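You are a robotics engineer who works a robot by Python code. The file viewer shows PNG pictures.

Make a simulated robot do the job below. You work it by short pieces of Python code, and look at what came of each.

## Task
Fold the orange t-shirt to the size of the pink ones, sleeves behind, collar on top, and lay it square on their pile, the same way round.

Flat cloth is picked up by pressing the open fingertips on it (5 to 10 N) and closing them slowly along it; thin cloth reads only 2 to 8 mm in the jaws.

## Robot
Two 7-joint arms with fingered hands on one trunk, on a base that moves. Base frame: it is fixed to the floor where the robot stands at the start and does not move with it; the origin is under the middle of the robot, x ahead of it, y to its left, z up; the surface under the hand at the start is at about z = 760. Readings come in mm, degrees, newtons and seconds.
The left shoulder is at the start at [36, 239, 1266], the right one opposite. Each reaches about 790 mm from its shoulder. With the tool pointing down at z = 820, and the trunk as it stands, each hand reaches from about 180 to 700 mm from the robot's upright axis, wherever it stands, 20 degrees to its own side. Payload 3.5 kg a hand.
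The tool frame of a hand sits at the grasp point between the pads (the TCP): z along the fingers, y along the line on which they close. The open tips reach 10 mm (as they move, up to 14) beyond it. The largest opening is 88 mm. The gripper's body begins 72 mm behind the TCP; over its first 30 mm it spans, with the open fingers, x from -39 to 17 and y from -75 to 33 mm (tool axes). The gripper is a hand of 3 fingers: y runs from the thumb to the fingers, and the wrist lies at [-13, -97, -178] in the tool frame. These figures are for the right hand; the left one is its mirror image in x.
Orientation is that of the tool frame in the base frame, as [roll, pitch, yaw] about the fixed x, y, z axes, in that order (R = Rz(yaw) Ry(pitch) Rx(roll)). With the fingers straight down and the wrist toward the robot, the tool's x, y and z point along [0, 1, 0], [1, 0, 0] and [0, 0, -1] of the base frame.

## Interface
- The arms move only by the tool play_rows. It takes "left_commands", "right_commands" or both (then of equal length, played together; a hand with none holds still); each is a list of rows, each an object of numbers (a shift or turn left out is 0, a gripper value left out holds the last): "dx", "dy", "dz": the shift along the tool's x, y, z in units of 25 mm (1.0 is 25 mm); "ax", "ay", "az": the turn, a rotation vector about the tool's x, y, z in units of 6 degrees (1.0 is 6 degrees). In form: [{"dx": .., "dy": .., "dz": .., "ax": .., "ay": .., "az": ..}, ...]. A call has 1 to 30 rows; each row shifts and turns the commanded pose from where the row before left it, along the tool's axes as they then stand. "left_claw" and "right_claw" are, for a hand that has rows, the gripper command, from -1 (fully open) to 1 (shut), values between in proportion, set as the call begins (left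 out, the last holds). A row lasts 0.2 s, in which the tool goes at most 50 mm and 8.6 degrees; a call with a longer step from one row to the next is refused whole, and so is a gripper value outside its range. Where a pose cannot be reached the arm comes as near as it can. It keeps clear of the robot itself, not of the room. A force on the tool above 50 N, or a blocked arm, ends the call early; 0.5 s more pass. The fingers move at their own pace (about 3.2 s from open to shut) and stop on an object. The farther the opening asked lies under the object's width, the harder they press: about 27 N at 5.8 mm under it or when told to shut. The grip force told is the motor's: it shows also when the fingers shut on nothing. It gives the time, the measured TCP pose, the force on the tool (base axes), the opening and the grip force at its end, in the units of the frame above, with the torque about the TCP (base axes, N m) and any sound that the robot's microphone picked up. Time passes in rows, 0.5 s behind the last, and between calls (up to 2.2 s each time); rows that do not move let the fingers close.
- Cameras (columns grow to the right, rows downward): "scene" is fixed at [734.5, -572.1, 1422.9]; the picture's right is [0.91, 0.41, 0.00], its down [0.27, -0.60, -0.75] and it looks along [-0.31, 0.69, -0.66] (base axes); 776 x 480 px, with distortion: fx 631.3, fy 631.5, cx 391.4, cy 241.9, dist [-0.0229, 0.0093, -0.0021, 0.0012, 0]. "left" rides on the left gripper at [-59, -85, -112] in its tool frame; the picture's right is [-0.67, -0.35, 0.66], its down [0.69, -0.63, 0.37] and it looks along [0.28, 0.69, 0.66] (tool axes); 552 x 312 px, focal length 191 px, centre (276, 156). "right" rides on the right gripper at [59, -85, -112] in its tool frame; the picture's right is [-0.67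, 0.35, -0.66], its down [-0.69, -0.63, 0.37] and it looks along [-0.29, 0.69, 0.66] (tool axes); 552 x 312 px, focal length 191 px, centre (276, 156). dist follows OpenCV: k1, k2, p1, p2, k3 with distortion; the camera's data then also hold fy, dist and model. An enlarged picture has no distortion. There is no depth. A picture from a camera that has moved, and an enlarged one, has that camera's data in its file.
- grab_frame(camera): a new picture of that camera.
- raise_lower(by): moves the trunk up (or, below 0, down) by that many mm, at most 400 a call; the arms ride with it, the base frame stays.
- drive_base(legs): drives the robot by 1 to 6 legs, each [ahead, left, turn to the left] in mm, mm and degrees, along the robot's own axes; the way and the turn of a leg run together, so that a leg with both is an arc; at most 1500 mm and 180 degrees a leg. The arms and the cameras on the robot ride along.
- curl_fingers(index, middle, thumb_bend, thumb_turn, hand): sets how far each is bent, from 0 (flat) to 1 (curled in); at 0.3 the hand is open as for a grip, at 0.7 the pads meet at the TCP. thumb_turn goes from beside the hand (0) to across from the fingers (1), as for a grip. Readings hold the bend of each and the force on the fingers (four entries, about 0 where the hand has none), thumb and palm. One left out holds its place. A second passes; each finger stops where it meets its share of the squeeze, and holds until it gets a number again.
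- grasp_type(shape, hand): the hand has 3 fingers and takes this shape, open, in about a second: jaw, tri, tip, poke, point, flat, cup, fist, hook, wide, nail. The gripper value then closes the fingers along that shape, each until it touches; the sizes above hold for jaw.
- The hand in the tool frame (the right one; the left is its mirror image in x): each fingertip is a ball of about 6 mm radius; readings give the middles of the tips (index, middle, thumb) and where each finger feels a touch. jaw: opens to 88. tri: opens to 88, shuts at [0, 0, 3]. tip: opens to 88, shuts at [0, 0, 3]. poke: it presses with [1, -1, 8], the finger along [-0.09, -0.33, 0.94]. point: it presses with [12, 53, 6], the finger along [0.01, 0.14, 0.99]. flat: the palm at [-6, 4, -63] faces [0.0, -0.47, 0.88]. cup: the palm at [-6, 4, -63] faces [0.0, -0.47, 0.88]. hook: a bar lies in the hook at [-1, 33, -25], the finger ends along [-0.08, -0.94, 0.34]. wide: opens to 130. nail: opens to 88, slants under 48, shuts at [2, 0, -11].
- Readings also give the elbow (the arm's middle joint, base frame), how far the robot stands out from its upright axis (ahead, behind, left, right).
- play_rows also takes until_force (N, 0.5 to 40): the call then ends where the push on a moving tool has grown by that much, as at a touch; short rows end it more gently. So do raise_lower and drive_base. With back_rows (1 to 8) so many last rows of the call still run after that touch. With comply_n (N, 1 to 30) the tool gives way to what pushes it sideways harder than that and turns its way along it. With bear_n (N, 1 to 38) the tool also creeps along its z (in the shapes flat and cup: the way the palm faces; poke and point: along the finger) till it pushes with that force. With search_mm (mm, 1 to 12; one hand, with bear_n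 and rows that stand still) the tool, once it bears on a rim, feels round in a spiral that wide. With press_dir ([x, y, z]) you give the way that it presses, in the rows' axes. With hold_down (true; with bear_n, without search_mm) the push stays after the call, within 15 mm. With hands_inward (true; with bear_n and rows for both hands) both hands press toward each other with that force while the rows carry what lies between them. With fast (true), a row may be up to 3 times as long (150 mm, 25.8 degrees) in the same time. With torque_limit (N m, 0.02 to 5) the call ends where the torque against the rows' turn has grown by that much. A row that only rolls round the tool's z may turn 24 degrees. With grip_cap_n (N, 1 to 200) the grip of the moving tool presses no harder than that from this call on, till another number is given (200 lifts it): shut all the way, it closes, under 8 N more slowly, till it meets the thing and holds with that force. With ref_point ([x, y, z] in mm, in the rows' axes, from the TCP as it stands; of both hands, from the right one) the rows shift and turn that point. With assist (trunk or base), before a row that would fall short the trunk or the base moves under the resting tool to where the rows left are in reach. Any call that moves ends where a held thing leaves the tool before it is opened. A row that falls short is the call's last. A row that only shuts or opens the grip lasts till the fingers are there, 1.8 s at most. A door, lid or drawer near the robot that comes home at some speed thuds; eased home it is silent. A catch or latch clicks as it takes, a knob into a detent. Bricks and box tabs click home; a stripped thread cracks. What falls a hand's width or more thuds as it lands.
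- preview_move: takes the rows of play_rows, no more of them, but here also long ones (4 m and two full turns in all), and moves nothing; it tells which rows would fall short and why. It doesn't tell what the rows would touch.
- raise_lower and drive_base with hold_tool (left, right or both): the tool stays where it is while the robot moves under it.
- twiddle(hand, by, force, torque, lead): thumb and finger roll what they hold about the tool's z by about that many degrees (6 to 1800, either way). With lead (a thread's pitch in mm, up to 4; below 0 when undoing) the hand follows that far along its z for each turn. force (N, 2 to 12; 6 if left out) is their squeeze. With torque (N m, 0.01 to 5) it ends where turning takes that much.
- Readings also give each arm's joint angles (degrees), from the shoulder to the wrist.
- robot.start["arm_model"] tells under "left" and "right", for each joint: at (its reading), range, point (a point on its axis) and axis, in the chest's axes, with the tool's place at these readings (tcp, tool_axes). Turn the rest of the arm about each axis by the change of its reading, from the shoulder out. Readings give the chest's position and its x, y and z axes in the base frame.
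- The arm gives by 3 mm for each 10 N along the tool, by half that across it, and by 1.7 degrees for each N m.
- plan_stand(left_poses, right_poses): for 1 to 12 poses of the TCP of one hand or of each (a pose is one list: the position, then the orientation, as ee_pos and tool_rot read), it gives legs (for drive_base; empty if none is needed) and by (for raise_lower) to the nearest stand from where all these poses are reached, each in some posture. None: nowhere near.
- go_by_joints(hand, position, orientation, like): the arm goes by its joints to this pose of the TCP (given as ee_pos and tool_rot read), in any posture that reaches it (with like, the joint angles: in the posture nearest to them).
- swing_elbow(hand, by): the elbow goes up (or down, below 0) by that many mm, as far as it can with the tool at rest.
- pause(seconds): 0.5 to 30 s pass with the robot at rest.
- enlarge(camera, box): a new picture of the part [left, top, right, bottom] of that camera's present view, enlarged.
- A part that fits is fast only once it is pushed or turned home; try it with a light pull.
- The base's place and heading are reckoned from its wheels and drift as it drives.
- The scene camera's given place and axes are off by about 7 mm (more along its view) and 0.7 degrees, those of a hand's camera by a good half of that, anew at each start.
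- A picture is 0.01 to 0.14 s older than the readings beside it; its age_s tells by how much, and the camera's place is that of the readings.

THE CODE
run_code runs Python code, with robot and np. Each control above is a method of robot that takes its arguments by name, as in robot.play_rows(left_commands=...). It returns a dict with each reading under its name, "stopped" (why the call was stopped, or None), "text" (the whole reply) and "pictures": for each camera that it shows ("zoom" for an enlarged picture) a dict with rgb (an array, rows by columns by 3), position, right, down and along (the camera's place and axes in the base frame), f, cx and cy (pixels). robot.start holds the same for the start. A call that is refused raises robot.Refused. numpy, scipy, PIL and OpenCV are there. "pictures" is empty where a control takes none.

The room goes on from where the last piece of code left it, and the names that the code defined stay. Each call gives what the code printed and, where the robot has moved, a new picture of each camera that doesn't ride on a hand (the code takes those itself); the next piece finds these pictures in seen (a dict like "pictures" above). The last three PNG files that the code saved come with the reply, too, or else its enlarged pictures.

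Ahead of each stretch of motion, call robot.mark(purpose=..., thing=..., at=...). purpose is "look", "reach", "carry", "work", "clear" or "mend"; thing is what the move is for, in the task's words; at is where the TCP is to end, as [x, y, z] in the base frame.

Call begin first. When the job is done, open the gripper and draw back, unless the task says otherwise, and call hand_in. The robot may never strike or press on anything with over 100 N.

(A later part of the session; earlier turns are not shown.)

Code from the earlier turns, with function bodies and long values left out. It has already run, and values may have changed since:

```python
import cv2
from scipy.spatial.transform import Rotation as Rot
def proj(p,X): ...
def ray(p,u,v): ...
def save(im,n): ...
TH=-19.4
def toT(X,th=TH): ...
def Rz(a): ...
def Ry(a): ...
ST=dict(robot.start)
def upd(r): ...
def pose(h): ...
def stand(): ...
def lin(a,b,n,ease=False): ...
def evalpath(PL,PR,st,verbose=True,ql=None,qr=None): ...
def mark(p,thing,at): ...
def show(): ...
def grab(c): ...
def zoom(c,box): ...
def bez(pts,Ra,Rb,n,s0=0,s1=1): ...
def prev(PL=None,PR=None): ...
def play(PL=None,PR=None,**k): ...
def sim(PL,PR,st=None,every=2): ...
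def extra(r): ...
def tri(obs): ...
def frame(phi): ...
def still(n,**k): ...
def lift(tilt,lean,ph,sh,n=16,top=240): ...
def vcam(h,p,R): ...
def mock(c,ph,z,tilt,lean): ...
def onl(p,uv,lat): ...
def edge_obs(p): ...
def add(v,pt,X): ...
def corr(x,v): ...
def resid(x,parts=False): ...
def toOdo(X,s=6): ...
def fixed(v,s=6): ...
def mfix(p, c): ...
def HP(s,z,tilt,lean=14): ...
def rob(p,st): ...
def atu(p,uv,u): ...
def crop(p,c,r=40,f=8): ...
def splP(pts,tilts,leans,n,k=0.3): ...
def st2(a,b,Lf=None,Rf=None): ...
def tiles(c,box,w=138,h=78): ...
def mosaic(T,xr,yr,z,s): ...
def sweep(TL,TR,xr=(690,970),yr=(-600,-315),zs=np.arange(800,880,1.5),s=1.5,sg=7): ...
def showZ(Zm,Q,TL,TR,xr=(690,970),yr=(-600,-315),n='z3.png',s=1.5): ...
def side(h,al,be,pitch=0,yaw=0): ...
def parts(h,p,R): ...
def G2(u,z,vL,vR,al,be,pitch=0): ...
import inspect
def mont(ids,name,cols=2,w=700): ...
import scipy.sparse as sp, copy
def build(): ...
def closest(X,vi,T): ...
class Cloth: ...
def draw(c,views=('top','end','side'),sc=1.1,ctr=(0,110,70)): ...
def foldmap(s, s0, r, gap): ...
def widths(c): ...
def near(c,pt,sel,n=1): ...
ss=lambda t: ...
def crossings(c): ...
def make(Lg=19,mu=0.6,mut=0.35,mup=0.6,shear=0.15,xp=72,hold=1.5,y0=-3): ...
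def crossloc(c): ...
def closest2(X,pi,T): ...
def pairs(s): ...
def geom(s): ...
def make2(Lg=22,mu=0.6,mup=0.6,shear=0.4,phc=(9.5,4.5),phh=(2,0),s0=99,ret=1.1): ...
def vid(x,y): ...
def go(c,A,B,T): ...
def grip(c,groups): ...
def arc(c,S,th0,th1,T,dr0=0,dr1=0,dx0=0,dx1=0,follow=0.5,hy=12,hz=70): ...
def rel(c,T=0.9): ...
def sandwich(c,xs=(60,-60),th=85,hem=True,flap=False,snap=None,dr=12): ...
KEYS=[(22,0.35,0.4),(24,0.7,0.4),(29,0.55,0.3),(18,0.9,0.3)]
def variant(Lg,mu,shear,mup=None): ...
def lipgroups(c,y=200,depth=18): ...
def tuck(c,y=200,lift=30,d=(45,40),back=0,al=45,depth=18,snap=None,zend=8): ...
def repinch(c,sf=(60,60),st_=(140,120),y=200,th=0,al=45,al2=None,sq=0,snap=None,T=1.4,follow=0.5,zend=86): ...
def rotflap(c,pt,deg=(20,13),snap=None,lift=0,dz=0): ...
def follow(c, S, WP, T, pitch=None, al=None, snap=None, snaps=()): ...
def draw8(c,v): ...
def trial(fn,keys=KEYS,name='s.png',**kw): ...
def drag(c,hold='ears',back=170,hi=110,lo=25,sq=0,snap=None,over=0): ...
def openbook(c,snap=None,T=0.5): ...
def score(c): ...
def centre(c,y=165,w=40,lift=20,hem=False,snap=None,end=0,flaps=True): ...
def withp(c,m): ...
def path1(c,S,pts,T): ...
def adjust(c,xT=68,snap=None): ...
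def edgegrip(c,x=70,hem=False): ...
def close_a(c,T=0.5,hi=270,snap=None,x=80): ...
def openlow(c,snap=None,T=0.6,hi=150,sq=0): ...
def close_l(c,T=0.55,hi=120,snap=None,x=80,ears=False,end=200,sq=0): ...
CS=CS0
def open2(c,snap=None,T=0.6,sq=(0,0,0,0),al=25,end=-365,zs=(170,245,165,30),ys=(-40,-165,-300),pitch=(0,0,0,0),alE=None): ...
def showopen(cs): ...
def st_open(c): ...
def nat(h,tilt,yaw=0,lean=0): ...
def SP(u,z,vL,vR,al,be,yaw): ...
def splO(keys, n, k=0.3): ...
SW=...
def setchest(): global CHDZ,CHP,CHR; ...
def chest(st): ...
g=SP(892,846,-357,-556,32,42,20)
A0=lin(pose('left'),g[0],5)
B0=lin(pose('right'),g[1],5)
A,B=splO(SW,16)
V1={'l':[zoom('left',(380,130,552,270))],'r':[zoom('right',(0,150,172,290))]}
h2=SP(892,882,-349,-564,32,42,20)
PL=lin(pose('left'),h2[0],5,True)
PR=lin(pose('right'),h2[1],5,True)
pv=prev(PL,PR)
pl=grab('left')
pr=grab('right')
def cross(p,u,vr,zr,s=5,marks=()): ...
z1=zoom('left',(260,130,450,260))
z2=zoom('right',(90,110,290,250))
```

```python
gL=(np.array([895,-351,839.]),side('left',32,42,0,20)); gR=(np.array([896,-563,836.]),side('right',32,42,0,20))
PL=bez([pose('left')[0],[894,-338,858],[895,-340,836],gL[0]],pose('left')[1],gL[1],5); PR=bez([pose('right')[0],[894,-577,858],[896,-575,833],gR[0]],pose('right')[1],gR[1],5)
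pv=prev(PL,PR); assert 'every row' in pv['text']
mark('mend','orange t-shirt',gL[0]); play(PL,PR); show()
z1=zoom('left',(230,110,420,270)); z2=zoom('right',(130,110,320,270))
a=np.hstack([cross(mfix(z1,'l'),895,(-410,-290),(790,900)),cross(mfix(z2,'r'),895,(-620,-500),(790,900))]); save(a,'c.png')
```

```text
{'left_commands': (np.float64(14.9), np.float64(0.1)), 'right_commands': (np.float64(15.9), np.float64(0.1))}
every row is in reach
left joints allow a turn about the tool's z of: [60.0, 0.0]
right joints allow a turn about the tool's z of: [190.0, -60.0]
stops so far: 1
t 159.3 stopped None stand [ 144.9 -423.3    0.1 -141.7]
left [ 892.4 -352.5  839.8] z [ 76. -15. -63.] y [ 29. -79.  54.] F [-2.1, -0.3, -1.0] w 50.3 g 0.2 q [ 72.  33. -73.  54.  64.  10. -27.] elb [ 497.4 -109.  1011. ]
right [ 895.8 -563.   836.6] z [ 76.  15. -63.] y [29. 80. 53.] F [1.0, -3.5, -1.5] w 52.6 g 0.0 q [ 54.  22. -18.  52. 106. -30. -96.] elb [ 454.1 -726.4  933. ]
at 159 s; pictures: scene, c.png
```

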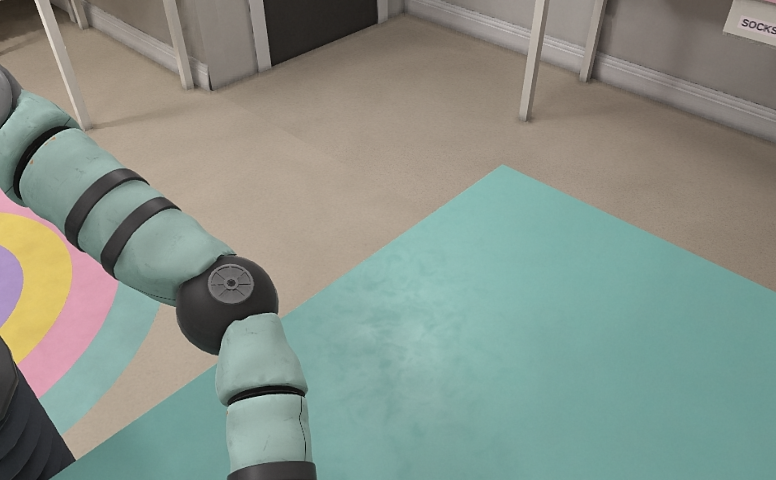

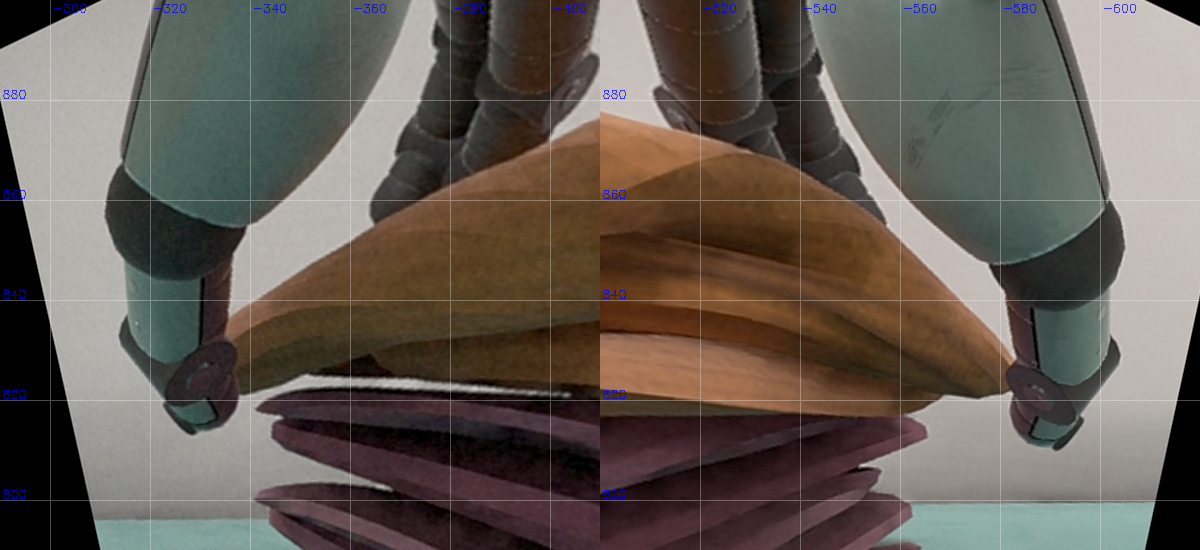

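```python
still(7,left_claw=1,right_claw=1); show(); print(ST['left_finger forces'],ST['right_finger forces'])
z1=zoom('left',(230,110,420,270)); z2=zoom('right',(130,110,320,270))
a=np.hstack([cross(mfix(z1,'l'),895,(-410,-290),(790,900)),cross(mfix(z2,'r'),895,(-620,-500),(790,900))]); save(a,'c.png')
```

```text
left joints allow a turn about the tool's z of: [60.0, 0.0]
right joints allow a turn about the tool's z of: [190.0, -60.0]
stops so far: 1
t 163.2 stopped None stand [ 145.  -423.3    0.1 -141.7]
left [ 892.2 -352.4  840.2] z [ 76. -15. -63.] y [ 29. -79.  54.] F [-2.1, -2.3, 1.0] w 0.0 g 26.8 q [ 72.  33. -73.  54.  64.  11. -27.] elb [ 497.4 -109.  1011. ]
right [ 895.9 -562.8  837. ] z [ 76.  15. -63.] y [29. 80. 53.] F [2.9, -2.4, -0.2] w 0.0 g 27.0 q [ 54.  22. -17.  52. 106. -30. -96.] elb [ 455.  -726.1  933. ]
[0.1, 0.0, 0.1, 0.1, 0.0, 0.0] [0.0, 0.0, 0.0, 0.0, 0.0, 0.1]
at 163 s; pictures: scene, c.png
```

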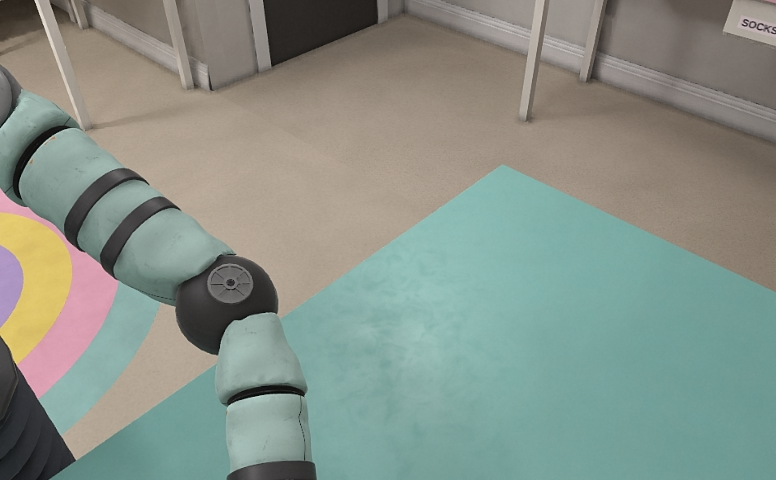

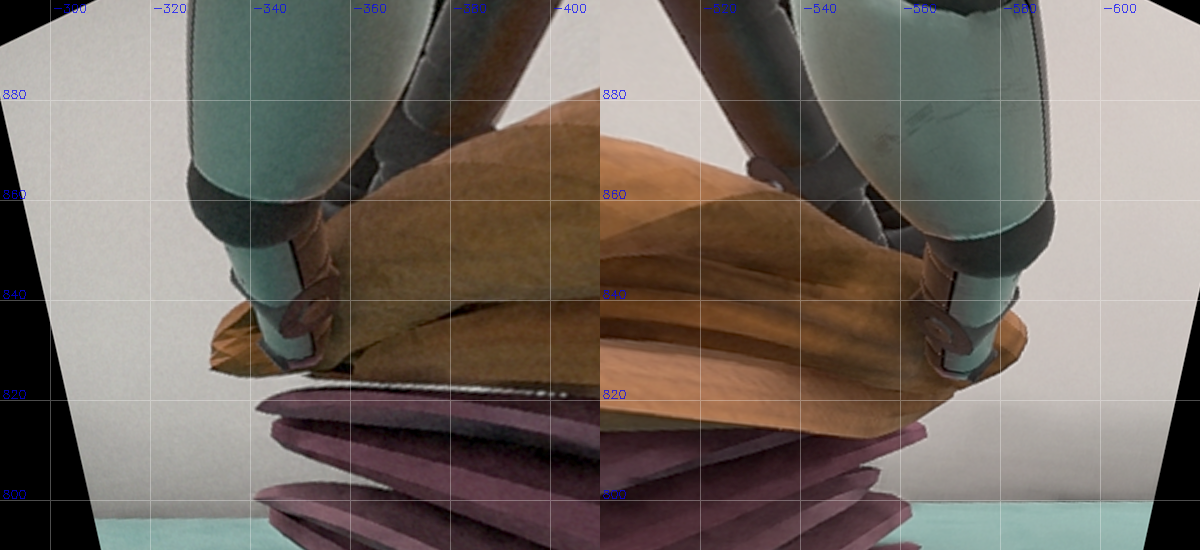

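```python
z1=zoom('left',(235,150,345,250)); z2=zoom('right',(205,150,315,250))
g=lambda im:(255*(im/255.)**0.6).astype(np.uint8)
save(np.hstack([cv2.resize(g(z['rgb']),None,fx=1.4,fy=1.4) for z in(z1,z2)]),'z.png')
pl=grab('left'); pr=grab('right'); save(np.vstack([cv2.resize(g(p['rgb']),None,fx=1.9,fy=1.9,interpolation=cv2.INTER_CUBIC) for p in(pl,pr)]),'lr.png')
print(ST['text'])
```

```text
time_s: 163.2
left_ee_pos: [724.5, -628.8, 840.2]
left_tool_rot: [139.6, -34.0, 26.2]
left_contact_force: [-2.1, -2.3, 1.0]
left_mean force: [-2.11, -1.24, -0.03]
left_moment: [0.03, -0.01, 0.24]
left_gripper_width: 0.0
left_grip_force: 26.8
left_shape: jaw
left_bend: [0.68, 0.72, 0.7, 1.0]
left_finger forces: [0.1, 0.0, 0.1, 0.1, 0.0, 0.0]
left_fingertips: [[-5.8, 2.5, 3.5], [10.1, 0.1, 3.0], [-0.4, -8.8, 2.7]]
left_joint angles: [71.9, 33.2, -73.1, 53.8, 63.7, 10.6, -26.9]
left_elbow: [433.0, -268.0, 1011.0]
right_ee_pos: [658.1, -828.4, 837.0]
right_tool_rot: [139.6, 34.5, 115.1]
right_contact_force: [2.9, -2.4, -0.2]
right_mean force: [1.85, -3.05, -0.85]
right_moment: [0.34, -0.42, 0.48]
right_gripper_width: 0.0
right_grip_force: 27.0
right_shape: jaw
right_bend: [0.69, 0.7, 0.7, 1.0]
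right_finger forces: [0.0, 0.0, 0.0, 0.0, 0.0, 0.1]
right_fingertips: [[5.8, 2.7, 4.7], [-8.6, 2.0, 4.8], [0.3, -10.2, 3.0]]
right_joint angles: [53.9, 22.3, -17.4, 51.5, 106.1, -29.6, -96.4]
right_elbow: [188.0, -836.0, 933.0]
left joints allow a turn about the tool's z of: [60.0, 0.0]
right joints allow a turn about the tool's z of: [190.0, -60.0]
trunk travel left (down, up): [-198.0, 257.0]
robot x, y, heading: [-3.8, -447.4, -19.3]
stands out: [770.0, 260.0, 380.0, 370.0]
chest position: [21.4, -457.7, 1119.4]
chest axes: [[0.9279, -0.3277, -0.1776], [0.333, 0.9429, 0.0001], [0.1674, -0.0593, 0.9841]]
stops so far: 1
at 163 s; pictures: z.png, lr.png
```

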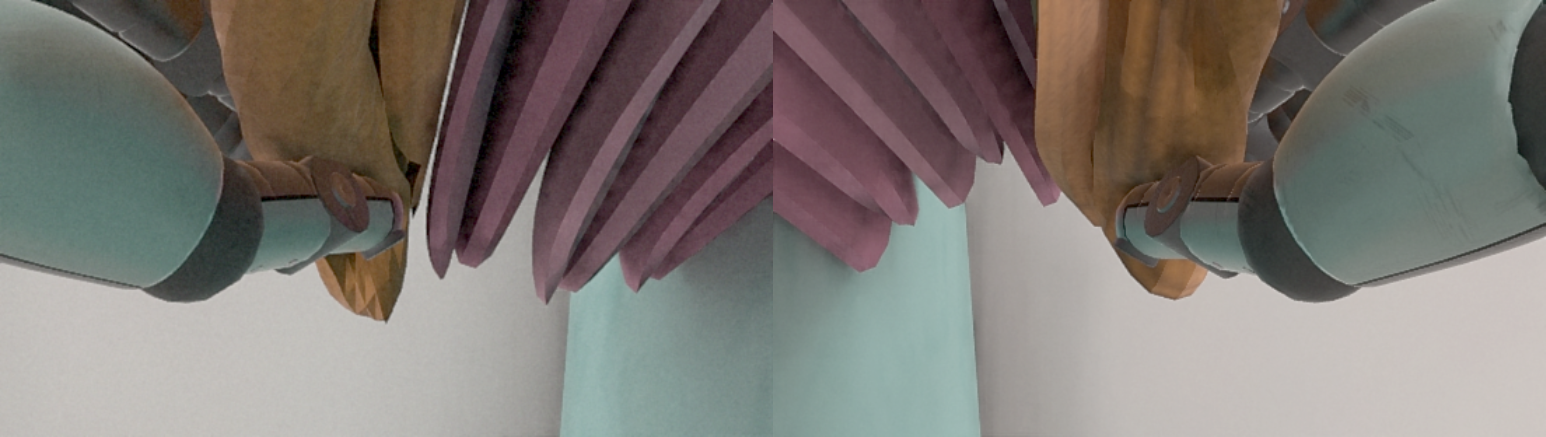

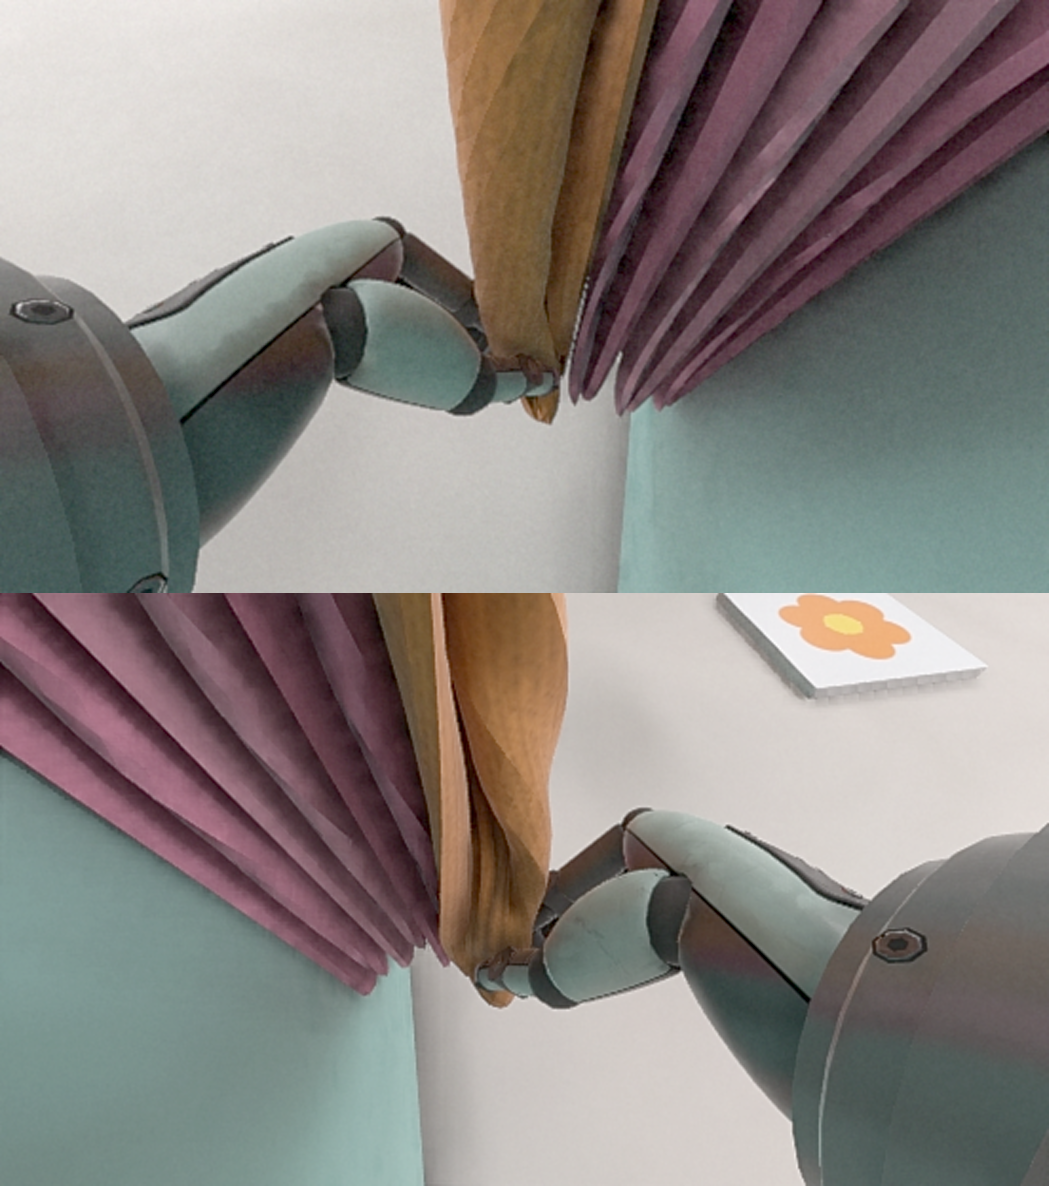

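```python
h3=SP(876,900,-351,-561,28,43,20)
PL=lin(pose('left'),h3[0],4,True);PR=lin(pose('right'),h3[1],4,True); pv=prev(PL,PR); assert 'every row' in pv['text']
mark('mend','orange t-shirt',[535,-354,797]); play(PL,PR); show()
def both(n='lr.png',f=1.9,gam=0.75):
    global pl,pr
    pl=grab('left'); pr=grab('right'); save(np.vstack([cv2.resize((255*(p['rgb']/255.)**gam).astype(np.uint8),None,fx=f,fy=f,interpolation=cv2.INTER_CUBIC) for p in(pl,pr)]),n)
both()
```

```text
{'left_commands': (np.float64(18.4), np.float64(1.4)), 'right_commands': (np.float64(19.6), np.float64(1.3))}
every row is in reach
left joints allow a turn about the tool's z of: [10.0, -50.0]
right joints allow a turn about the tool's z of: [60.0, -300.0]
stops so far: 1
t 165.1 stopped None stand [ 145.  -423.3    0.1 -141.7]
left [ 875.5 -351.1  900.3] z [ 76.  -8. -64.] y [ 31. -83.  47.] F [-1.8, 0.4, -0.8] w 0.0 g 27.2 q [ 60.  32. -40.  71.  55. -22. -28.] elb [472.2 -94.5 970. ]
right [ 875.9 -561.1  899.9] z [ 76.   9. -65.] y [30. 83. 47.] F [1.5, -1.1, 0.1] w 0.0 g 27.0 q [ 55.  36. -32.  72.  76. -26. -51.] elb [ 453.4 -781.8  962. ]
at 165 s; pictures: scene, lr.png
```

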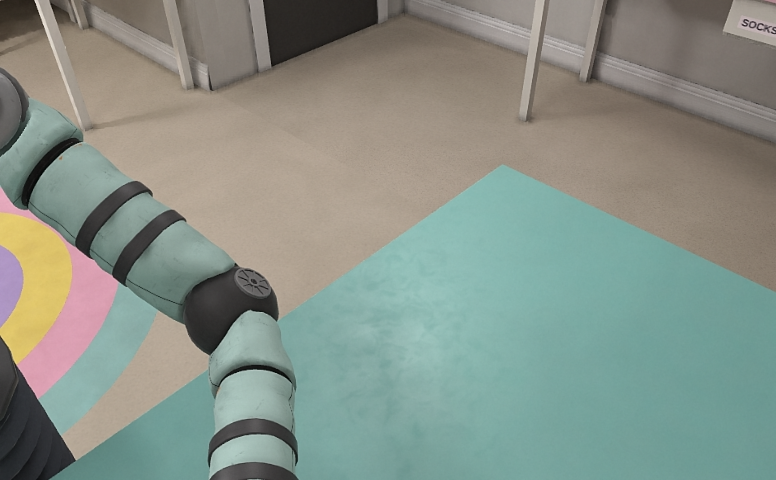

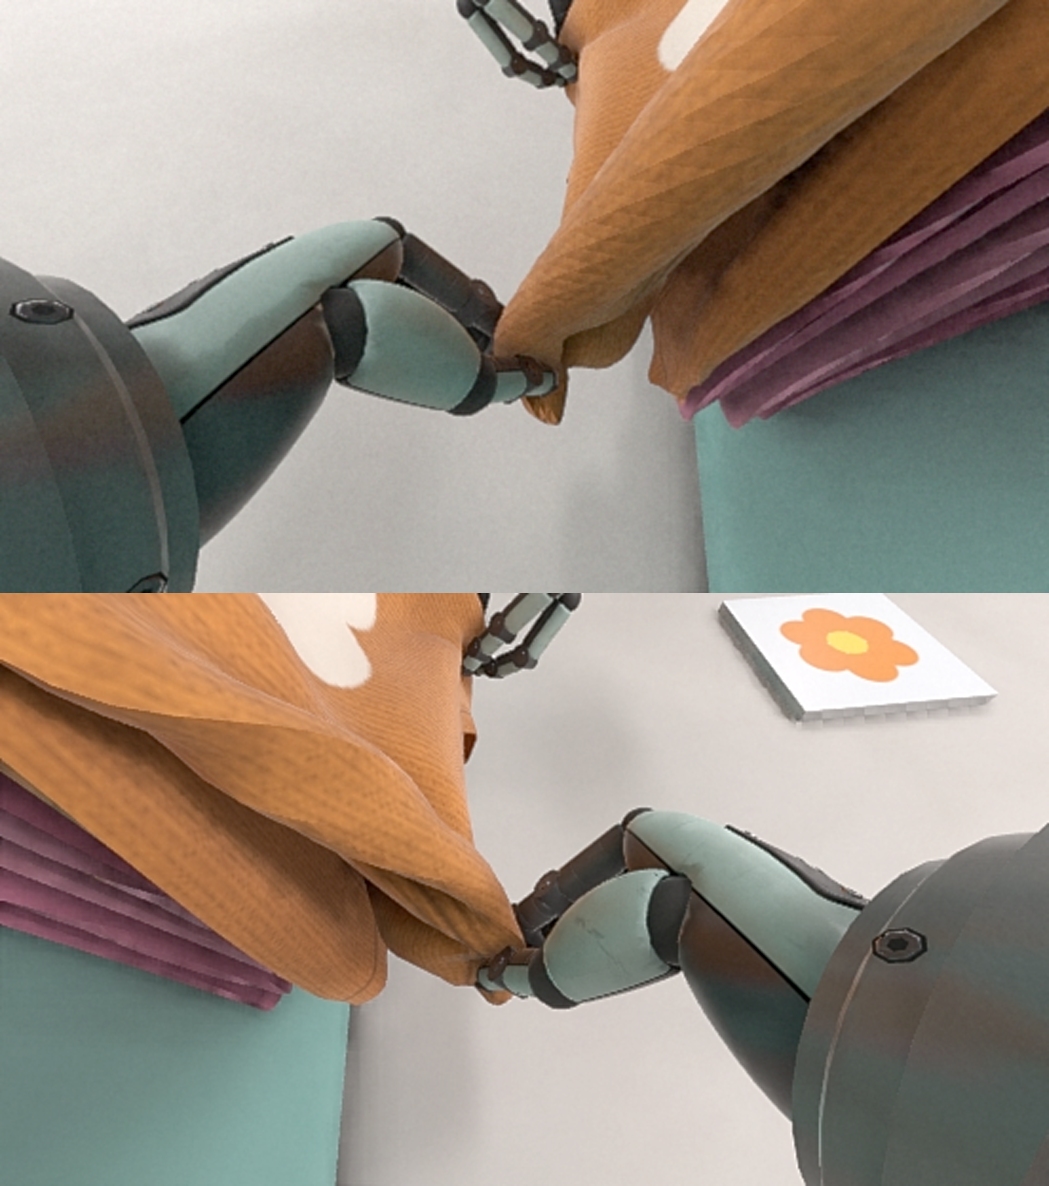

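```python
A,B=splO([(876,900,-351,-561,28,43,20),(820,975,-351,-559,18,46,18),(722,1006,-351,-557,6,48,14)],8)
pv=prev(A,B); assert 'every row' in pv['text']
play(A,B); show(); both()
```

```text
{'left_commands': (np.float64(26.9), np.float64(3.3)), 'right_commands': (np.float64(26.9), np.float64(3.3))}
every row is in reach
left joints allow a turn about the tool's z of: [280.0, -110.0]
right joints allow a turn about the tool's z of: [110.0, -280.0]
stops so far: 1
t 169.8 stopped None stand [ 145.  -423.3    0.1 -141.3]
left [ 720.4 -350.3 1005.8] z [ 74.  11. -66.] y [ 24. -96.  10.] F [-1.0, -1.5, 0.0] w 0.0 g 27.3 q [ 61.  45. -36. 117.  60. -76.   3.] elb [ 461.7  -34.7 1009. ]
right [ 720.1 -556.6 1005.2] z [ 74. -11. -66.] y [24. 96. 11.] F [2.9, -0.8, 0.2] w 0.0 g 26.9 q [ 54.  53. -29. 119.  65. -71.  -5.] elb [ 428.7 -856.2 1009. ]
at 170 s; pictures: scene, lr.png
```

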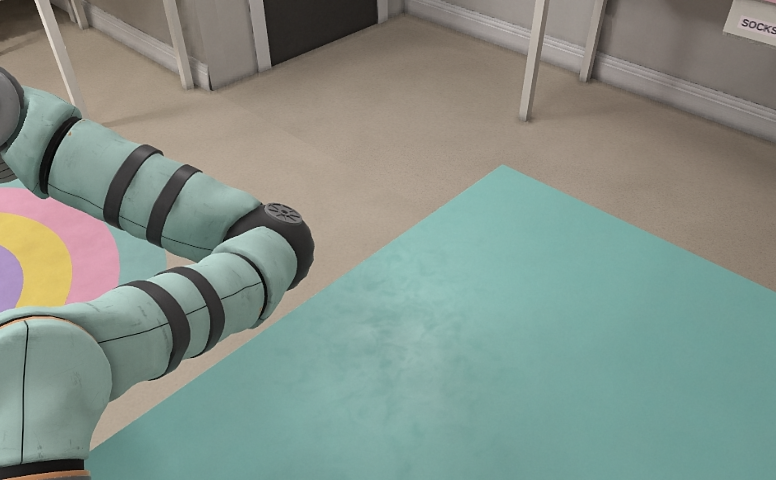

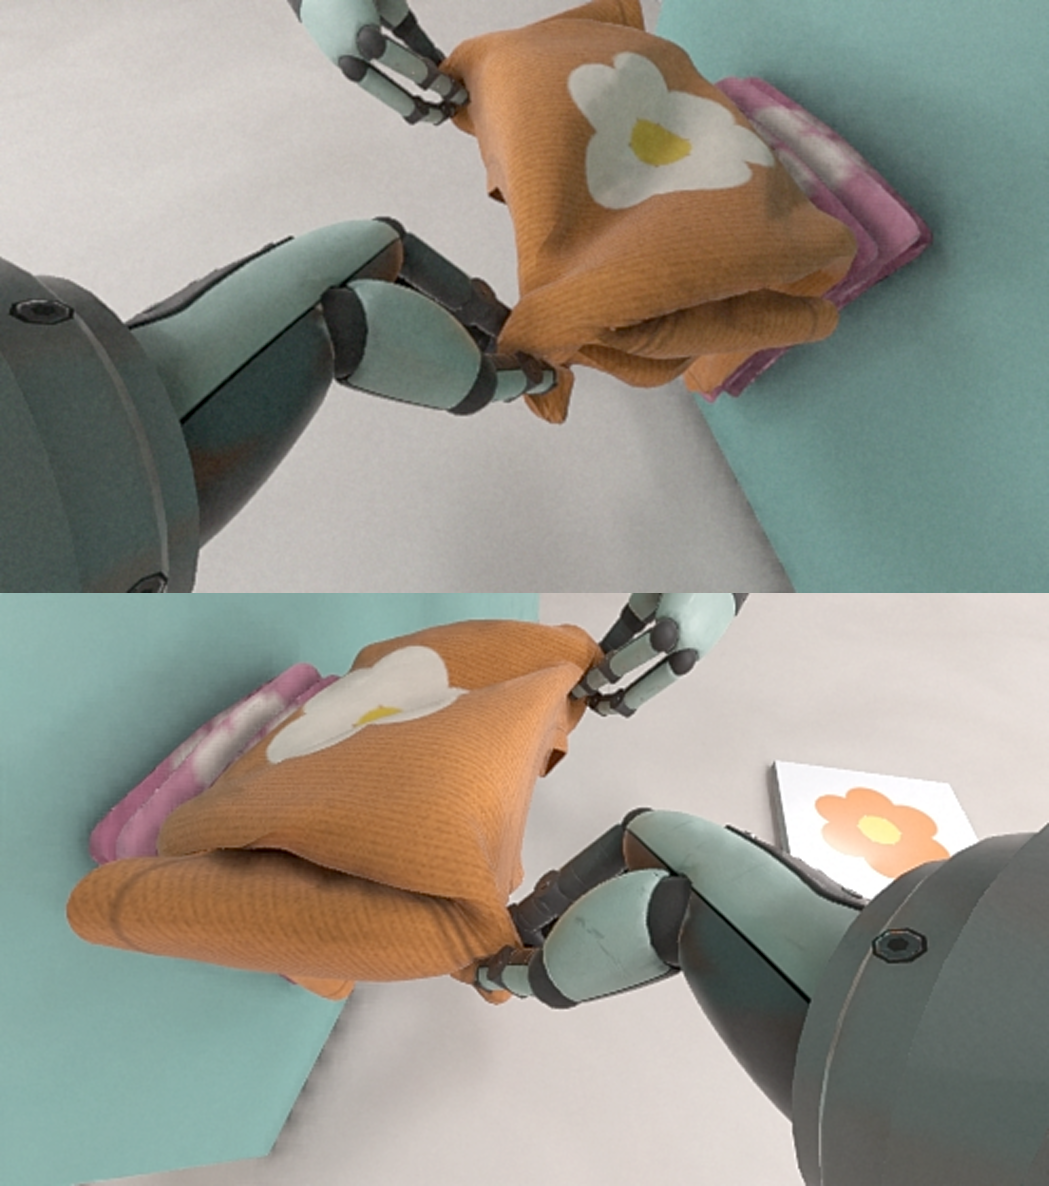

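```python
def open3(c,end=(-175,35),pe=5,snap=None,mid=(-125,175)):
    G=[a+b for a,b in zip(lipgroups(c,190),lipgroups(c,208))]; S=grip(c,G)
    c.att=[(np.array(g),np.array([[0,-9,2.8],[0,-9,-2.8],[0,9,2.8],[0,9,-2.8]])) for g in G]
    S=go(c,S,[(np.array([np.sign(p[0])*102,p[1],80.]),Ry(-np.sign(p[0])*50)) for p,_ in S],0.5); y=S[0][0][1]
    follow(c,S,[(0,-18,140),(0,-70,215),(0,-172,244)],[0.6,0.5,0.7],pitch=[1,3,6],al=[4,14,26])
    c.run(0.8,lambda t:[(c.X[i].mean(0),Rot.from_euler('x',6,degrees=True).as_matrix()@Ry(-sg*76)) for (i,_),sg in zip(c.att,(1,-1))])
    return c
UP={k:open3(withp(CS[k],0.45)) for k in KEYS}
def down3(c,pts,pitch,al,snap=None):
    S=[(c.X[i].mean(0),Ry(-sg*76)) for (i,_),sg in zip(c.att,(1,-1))]; y=S[0][0][1]
    follow(c,S,[(0,u-720,z-762) for u,z in pts],[0.7]*len(pts),pitch=pitch,al=al)
    snap.append(draw(c,('side',),sc=0.7,ctr=(0,-80,100))); rel(c,1.2); return c
ims=[]
for pts,pitch,al in[([(600,935),(545,797)],[6,6],[10,20]),([(600,935),(545,805)],[30,42],[10,20]),([(610,950),(560,880)],[30,42],[10,20])]:
    row=[]
    for k in KEYS:
        sn=[];c=down3(copy.deepcopy(UP[k]),pts,pitch,al,sn); row+=[sn[0],draw(c,('top',),sc=0.7,ctr=(0,-85,0))]
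    ims.append(np.hstack(row))
save(np.vstack(ims),'s.png')
```

```text
at 170 s; pictures: s.png
```

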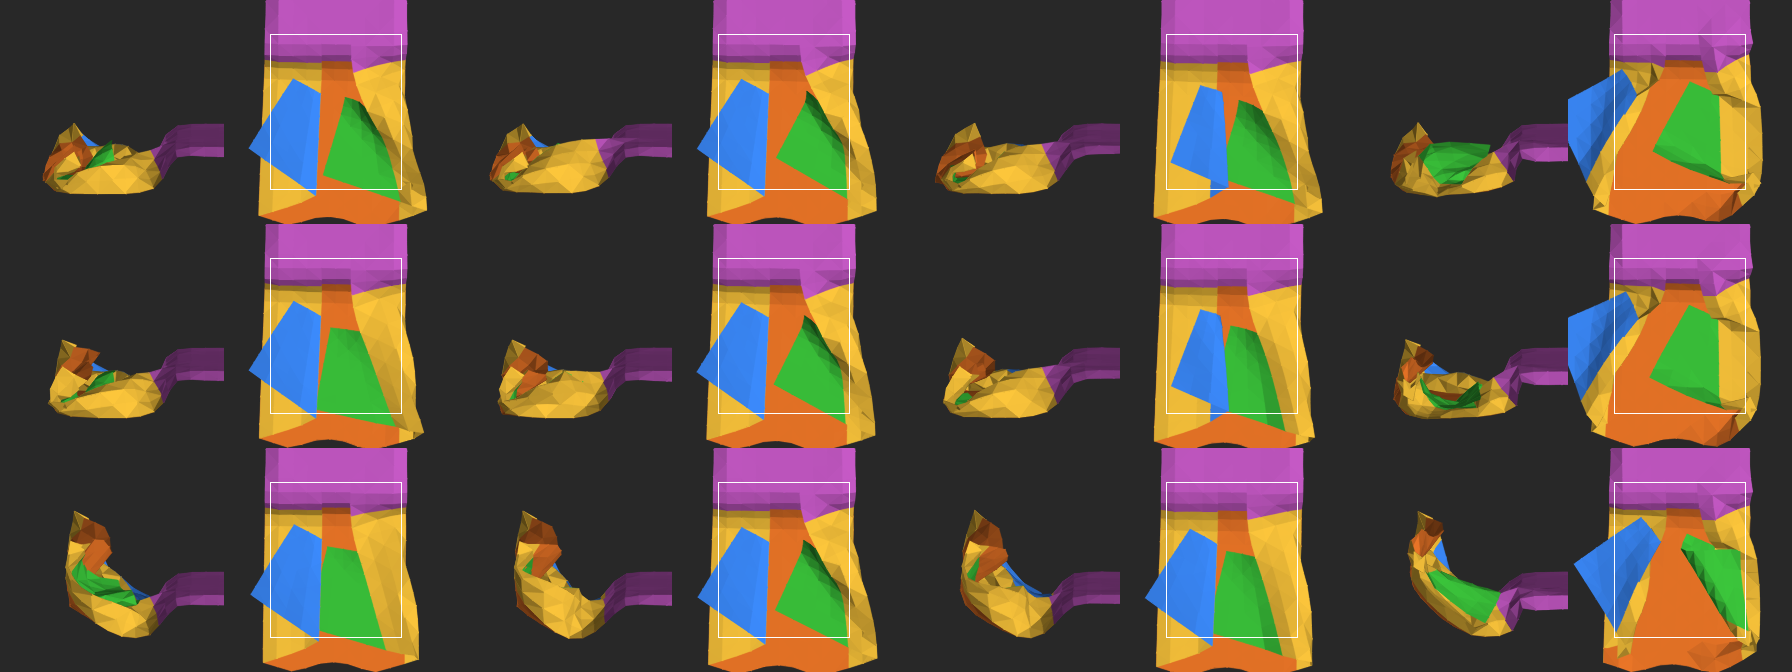

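```python
for be,ue,ze in((65,545,812),(55,540,808),(75,550,820)):
    A,B=splO([(720,1006,-350,-557,6,48,14),(612,950,-350,-557,0,(48+be)/2+3,8),(ue,ze,-350,-557,-5,be,0)],10)
    pv=prev(A,B); print(sim(A,B,every=2),parts('left',*A[-1])['camback'].round())
```

```text
{'left_commands': (np.float64(30.4), np.float64(3.4)), 'right_commands': (np.float64(30.4), np.float64(3.4))}
every row is in reach
L [ 55  46 -38 128  52 -80   5] 0.0 elb [445 -23 987] | R [ 47  54 -29 131  57 -72  -4] 0.0 elb [ 404 -870  991] gap 115
L [ 47  46 -42 139  41 -82   5] 0.0 elb [415 -12 959] | R [ 37  55 -31 141  46 -72  -5] 0.0 elb [ 364 -883  965] gap 115
L [ 28  36 -38 142  30 -79 -15] 0.1 elb [335 -33 880] | R [  7  -9  -1 142  55 -96 -72] 7.2 elb [ 220 -616  816] gap 118
L [ 19  40 -45 139  15 -64 -20] 0.0 elb [290 -14 875] | R [ -7  -7  -5 140  54 -81 -90] 0.0 elb [ 148 -626  821] gap 122
L [ 14  41 -49 134   4 -51 -23] 0.0 elb [262  -6 874] | R [ -14   -4   -6  135   58  -70 -104] 0.0 elb [ 113 -638  829] gap 126
[  7.2 114.8 128.4] [ 397. -245.  815.]
{'left_commands': (np.float64(31.1), np.float64(2.6)), 'right_commands': (np.float64(31.1), np.float64(2.6))}
every row is in reach
L [ 56  46 -38 128  55 -80   6] 0.0 elb [446 -22 991] | R [ 48  55 -29 130  60 -73  -4] 0.0 elb [ 406 -871  995] gap 116
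L [ 49  47 -42 138  47 -84   7] 0.0 elb [421 -11 967] | R [ 39  56 -30 140  52 -73  -3] 0.0 elb [ 372 -885  976] gap 116
L [ 38  45 -44 142  38 -82   0] 0.0 elb [379  -7 928] | R [  12   -4   -2  142   60 -107  -55] 5.3 elb [ 247 -641  814] gap 119
L [ 31  46 -51 140  26 -72  -5] 0.0 elb [342   4 912] | R [ -2  -3  -5 141  56 -93 -71] 0.0 elb [ 176 -648  814] gap 122
L [ 26  47 -56 136  16 -62  -9] 0.0 elb [316  10 904] | R [ -9  -1  -7 137  55 -82 -84] 0.0 elb [ 135 -655  821] gap 125
[  5.3 115.6 127.9] [ 393. -247.  837.]
{'left_commands': (np.float64(29.2), np.float64(4.2)), 'right_commands': (np.float64(29.2), np.float64(4.2))}
every row is in reach
L [ 55  45 -38 129  49 -80   5] 0.0 elb [443 -23 983] | R [ 46  54 -29 131  55 -72  -4] 0.0 elb [ 402 -869  986] gap 114
L [ 46  46 -43 139  35 -81   4] 0.0 elb [411 -13 952] | R [ 35  54 -31 141  40 -70  -7] 0.0 elb [ 358 -880  956] gap 114
L [ 31  43 -46 142  18 -73  -9] 0.0 elb [348 -11 902] | R [  3 -12  -2 142  52 -87 -84] 5.6 elb [ 199 -602  818] gap 118
L [ 23  45 -53 138  -3 -58 -11] 0.0 elb [304   4 894] | R [ -11   -8   -5  139   57  -70 -105] 0.0 elb [ 131 -618  826] gap 123
L [ 17  45 -56 132 -18 -45 -11] 0.0 elb [275   8 888] | R [ -17   -4   -6  132   64  -59 -122] 0.0 elb [  99 -636  834] gap 128
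[  5.6 114.1 128.7] [ 405. -243.  798.]
at 173 s; pictures: scene
```

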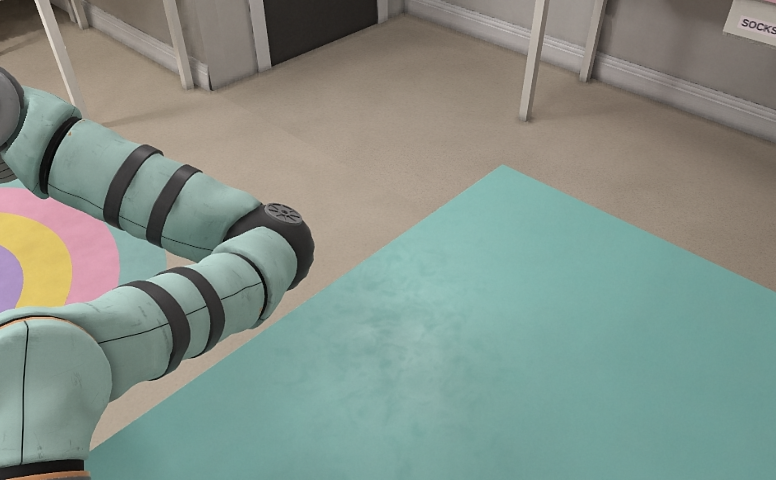

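```python
s=stand()
for bu in(105,95,85):
    st=(bu,-440,0,s[3]); print('base',bu)
    for tilt,yaw,lean in((32,0,20),(40,0,20)):
        Lp=(np.array([922,-453+78,862.]),nat('left',tilt,yaw,lean));Rp=(np.array([922,-453-78,862.]),nat('right',tilt,yaw,lean)); evalpath([Lp],[Rp],st,True,[66,10,10,40,80,-60,80],[66,10,10,40,80,-60,80])
    d=s[0]-bu
    A,B=splO([(720-d,1006,-350,-557,6,48,14),(590,935,-350,-557,0,55,8),(543,810,-350,-557,-5,62,0)],8)
    print(evalpath(A[1::2],B[1::2],(bu,s[1],0,s[3]),True,ST['left_joint angles'],ST['right_joint angles']))
```

```text
base 105
L [ 82   7 -40  11  -3 -13  84] 3.8 elb [ 474 -268 1037] | R [ 80   8 -27  13   1 -12  67] 0.4 elb [ 475 -628 1034] gap 35
L [ 81   7 -61  12 -32 -18 137] 2.2 elb [ 469 -271 1024] | R [ 76  10 -37  20 -39 -17 118] 0.3 elb [ 467 -639 1009] gap 20
L [ 54  46 -39 128  53 -79   4] 0.0 elb [402 -21 984] | R [ 46  54 -30 130  58 -71  -5] 0.0 elb [ 361 -871  989] gap 116
L [ 45  47 -44 136  40 -77   2] 0.0 elb [366  -8 952] | R [ 35  55 -33 138  45 -67  -9] 0.0 elb [ 316 -883  959] gap 117
L [ 36  48 -51 135  22 -66  -4] 0.0 elb [324   4 926] | R [ 24  54 -38 137  29 -55 -18] 0.0 elb [ 268 -888  934] gap 121
L [ 29  47 -56 130   8 -53  -9] 0.0 elb [294   8 911] | R [ 17  53 -42 131  16 -41 -26] 0.0 elb [ 236 -886  919] gap 126
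[  0.  115.6 127.7]
base 95
L [ 82   7 -40  11  -3 -13  85] 12.9 elb [ 465 -268 1038] | R [ 81   9 -35  11   2 -10  74] 9.4 elb [ 466 -625 1038] gap 35
L [ 81   7 -59  11 -34 -17 136] 11.3 elb [ 460 -271 1026] | R [ 81   9 -58  12 -39 -15 140] 7.4 elb [ 461 -622 1026] gap 20
L [ 54  46 -39 127  52 -78   3] 0.0 elb [392 -21 983] | R [ 46  54 -30 129  58 -70  -6] 0.0 elb [ 351 -870  988] gap 116
L [ 45  47 -44 134  40 -75   0] 0.0 elb [356  -9 952] | R [ 35  54 -33 136  45 -66 -11] 0.0 elb [ 308 -882  958] gap 117
L [ 36  47 -51 133  23 -64  -6] 0.0 elb [317   2 926] | R [ 25  54 -38 135  30 -54 -20] 0.0 elb [ 263 -886  933] gap 121
L [ 30  47 -55 128   9 -52 -10] 0.0 elb [288   6 911] | R [ 18  52 -42 129  18 -41 -27] 0.0 elb [ 232 -884  918] gap 126
[  0.  115.6 126.8]
base 85
L [ 82   8 -42  11  -3 -12  87] 22.0 elb [ 455 -267 1039] | R [ 82   9 -39  11   2 -10  78] 18.6 elb [ 456 -626 1039] gap 35
L [ 81   7 -55  11 -36 -17 135] 20.5 elb [ 451 -271 1028] | R [ 81   9 -56  11 -39 -15 138] 16.7 elb [ 452 -622 1027] gap 20
L [ 54  46 -39 126  52 -77   2] 0.0 elb [382 -22 983] | R [ 47  54 -31 128  58 -70  -7] 0.0 elb [ 342 -869  987] gap 116
L [ 45  47 -44 132  39 -73  -2] 0.0 elb [347  -9 952] | R [ 36  54 -33 134  45 -64 -12] 0.0 elb [ 300 -880  958] gap 117
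L [ 37  47 -50 131  24 -62  -8] 0.0 elb [309   0 927] | R [ 26  53 -38 133  30 -52 -21] 0.0 elb [ 258 -884  933] gap 121
L [ 31  46 -54 126  11 -51 -12] 0.0 elb [282   4 911] | R [ 20  52 -42 128  19 -40 -28] 0.0 elb [ 229 -882  918] gap 126
[  0.  115.6 125.9]
at 173 s; pictures: none, as the robot has not moved
```

```python
mark('mend','orange t-shirt',[545,-350,810])
extra(upd(robot.drive_base(legs=[[-70,0,0]]))); show(); setchest()
pL,pR=pose('left')[0],pose('right')[0]
A,B=splO([(pL[0],pL[2],pL[1],pR[1],6,48,14),(585,930,-350,-557,0,56,8),(543,810,-350,-557,-5,64,0)],9)
pv=prev(A,B); assert 'every row' in pv['text']; print(sim(A,B,every=3))
play(A,B); show(); both()
```

```text
stops so far: 1
t 174.5 stopped None stand [  74.6 -423.2    0.  -141.2]
left [ 650.5 -349.5 1005.5] z [ 74.  11. -66.] y [ 24. -96.  10.] F [-2.6, -0.7, -1.0] w 0.0 g 27.7 q [ 61.  45. -36. 117.  60. -76.   2.] elb [ 391.5  -33.9 1009. ]
right [ 650.6 -555.4 1004.9] z [ 74. -11. -66.] y [24. 96. 11.] F [1.5, 0.9, 1.2] w 0.0 g 27.0 q [ 54.  52. -29. 119.  65. -71.  -6.] elb [ 359.5 -855.2 1009. ]
{'left_commands': (np.float64(28.5), np.float64(3.1)), 'right_commands': (np.float64(28.5), np.float64(3.1))}
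every row is in reach
L [ 51  46 -41 127  47 -75   0] 0.0 elb [359 -19 971] | R [ 43  54 -31 129  53 -67  -9] 0.0 elb [ 319 -871  975] gap 115
L [ 39  46 -48 130  27 -64  -7] 0.0 elb [310  -4 933] | R [ 29  53 -36 132  33 -54 -20] 0.0 elb [ 261 -880  938] gap 119
L [ 31  46 -54 124   8 -48 -13] 0.0 elb [271   1 910] | R [ 20  51 -41 125  18 -38 -29] 0.0 elb [ 220 -878  916] gap 126
[  0.  115.3 123.9]
left joints allow a turn about the tool's z of: [220.0, -60.0]
right joints allow a turn about the tool's z of: [80.0, -220.0]
stops so far: 1
t 177.0 stopped None stand [  74.9 -423.2    0.  -141.2]
left [ 541.9 -351.1  810.2] z [ 90.   4. -44.] y [  -0. -100.   -9.] F [-1.8, -0.8, 0.0] w 0.0 g 26.7 q [ 30.  45. -53. 125.   9. -48. -14.] elb [267.3  -0.2 907. ]
right [ 541.8 -556.3  810.3] z [ 90.  -4. -43.] y [  0. 100.  -9.] F [1.9, 2.0, 1.0] w 0.0 g 26.7 q [ 20.  51. -41. 126.  17. -39. -28.] elb [ 219.4 -879.   915. ]
at 177 s; pictures: scene, lr.png
```

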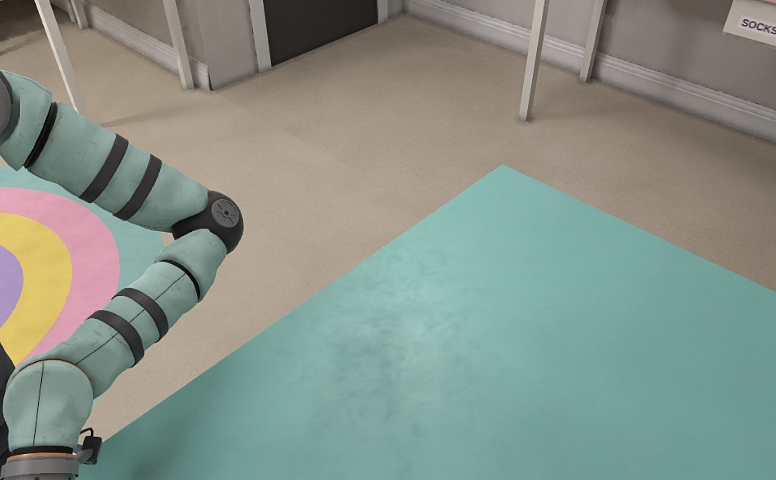

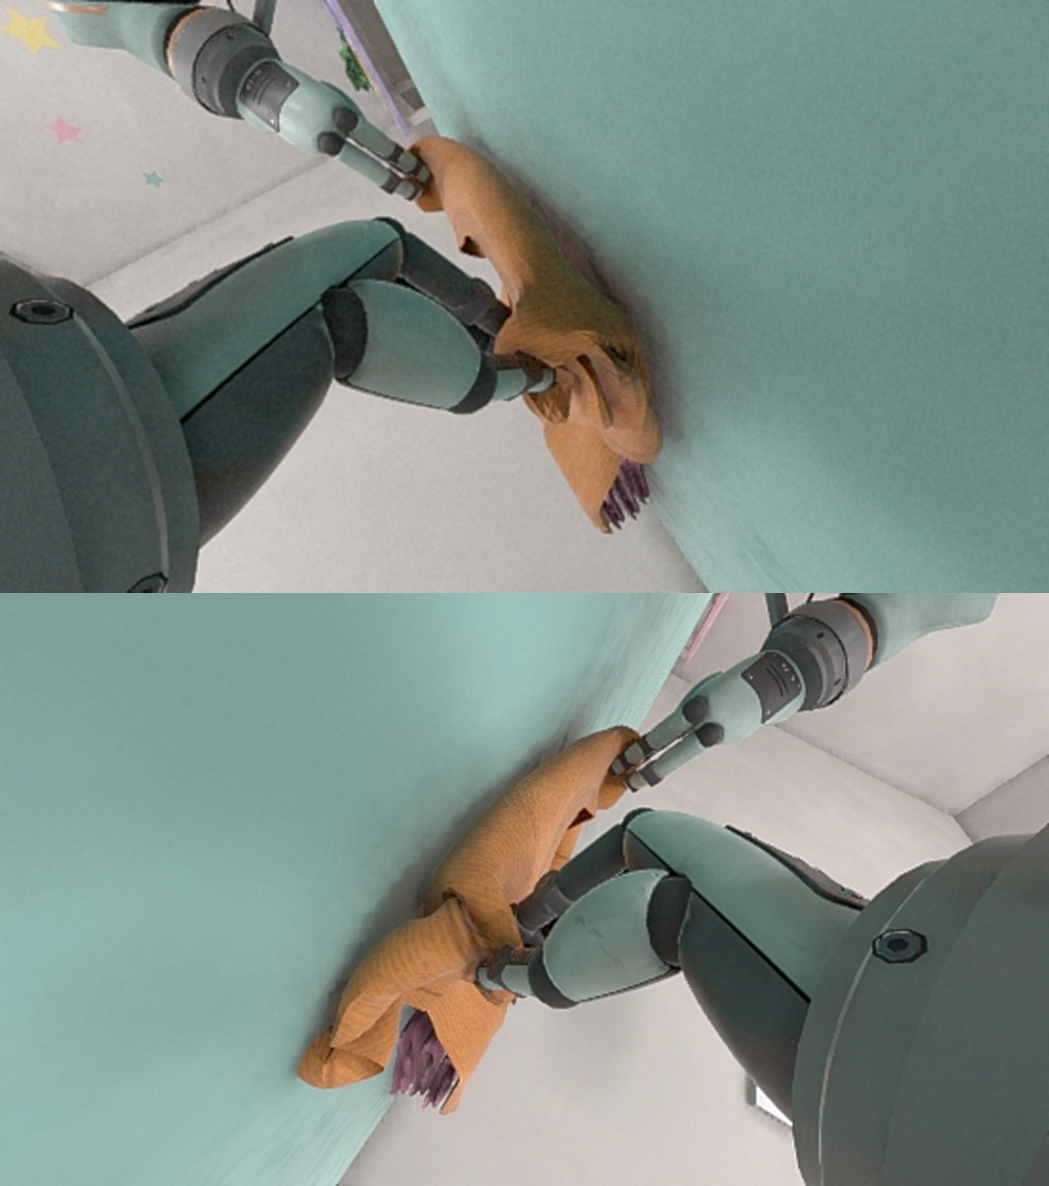

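```python
a,b=pose('left'),pose('right'); hL=(np.array([575,-305,915.]),side('left',0,15,0,5)); hR=(np.array([575,-605,915.]),side('right',0,15,0,5))
PL=[a]*3+bez([a[0],a[0]+[-35,30,35],[520,-300,900],hL[0]],a[1],hL[1],10); PR=[b]*3+bez([b[0],b[0]+[-35,-30,35],[520,-610,900],hR[0]],b[1],hR[1],10)
pv=prev(PL,PR); assert 'every row' in pv['text']; print(sim(PL,PR,every=3))
mark('mend','orange t-shirt',hL[0]); play(PL,PR,left_claw=-0.1,right_claw=-0.1); show(); both()
```

```text
{'left_commands': (np.float64(17.5), np.float64(6.4)), 'right_commands': (np.float64(17.7), np.float64(6.4))}
every row is in reach
L [ 30  45 -54 124   9 -48 -14] 0.0 elb [268  -1 906] | R [ 20  51 -42 126  17 -38 -29] 0.0 elb [ 220 -878  916] gap 124
L [ 36  53 -52 132  31 -58  -8] 0.0 elb [290  26 949] | R [ 26  62 -40 133  37 -47 -20] 0.0 elb [ 242 -910  968] gap 164
L [ 51  63 -49 131  68 -61  -4] 0.0 elb [ 328   44 1025] | R [ 41  73 -39 130  77 -53 -19] 0.0 elb [ 279 -927 1045] gap 209
L [ 61  61 -47 116  98 -67 -11] 0.0 elb [ 360   27 1052] | R [ 54  70 -41 115 106 -66 -23] 0.0 elb [ 321 -908 1062] gap 222
[  0.  124.2 115. ]
left joints allow a turn about the tool's z of: [230.0, -110.0]
right joints allow a turn about the tool's z of: [120.0, -230.0]
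stops so far: 1
t 182.1 stopped None stand [  74.9 -423.2    0.  -141.9]
left [ 577.2 -303.4  913.7] z [ 26.   2. -97.] y [   9. -100.    0.] F [-0.7, 0.1, -0.4] w 48.4 g 0.0 q [ 65.  62. -50. 112. 103. -66. -12.] elb [ 365.5   24.8 1065. ]
right [ 577.7 -605.6  914.1] z [ 26.  -3. -97.] y [  8. 100.  -1.] F [1.3, -2.8, 0.8] w 47.6 g 0.0 q [ 59.  70. -46. 111. 111. -66. -24.] elb [ 332.1 -904.  1076. ]
at 182 s; pictures: scene, lr.png
```

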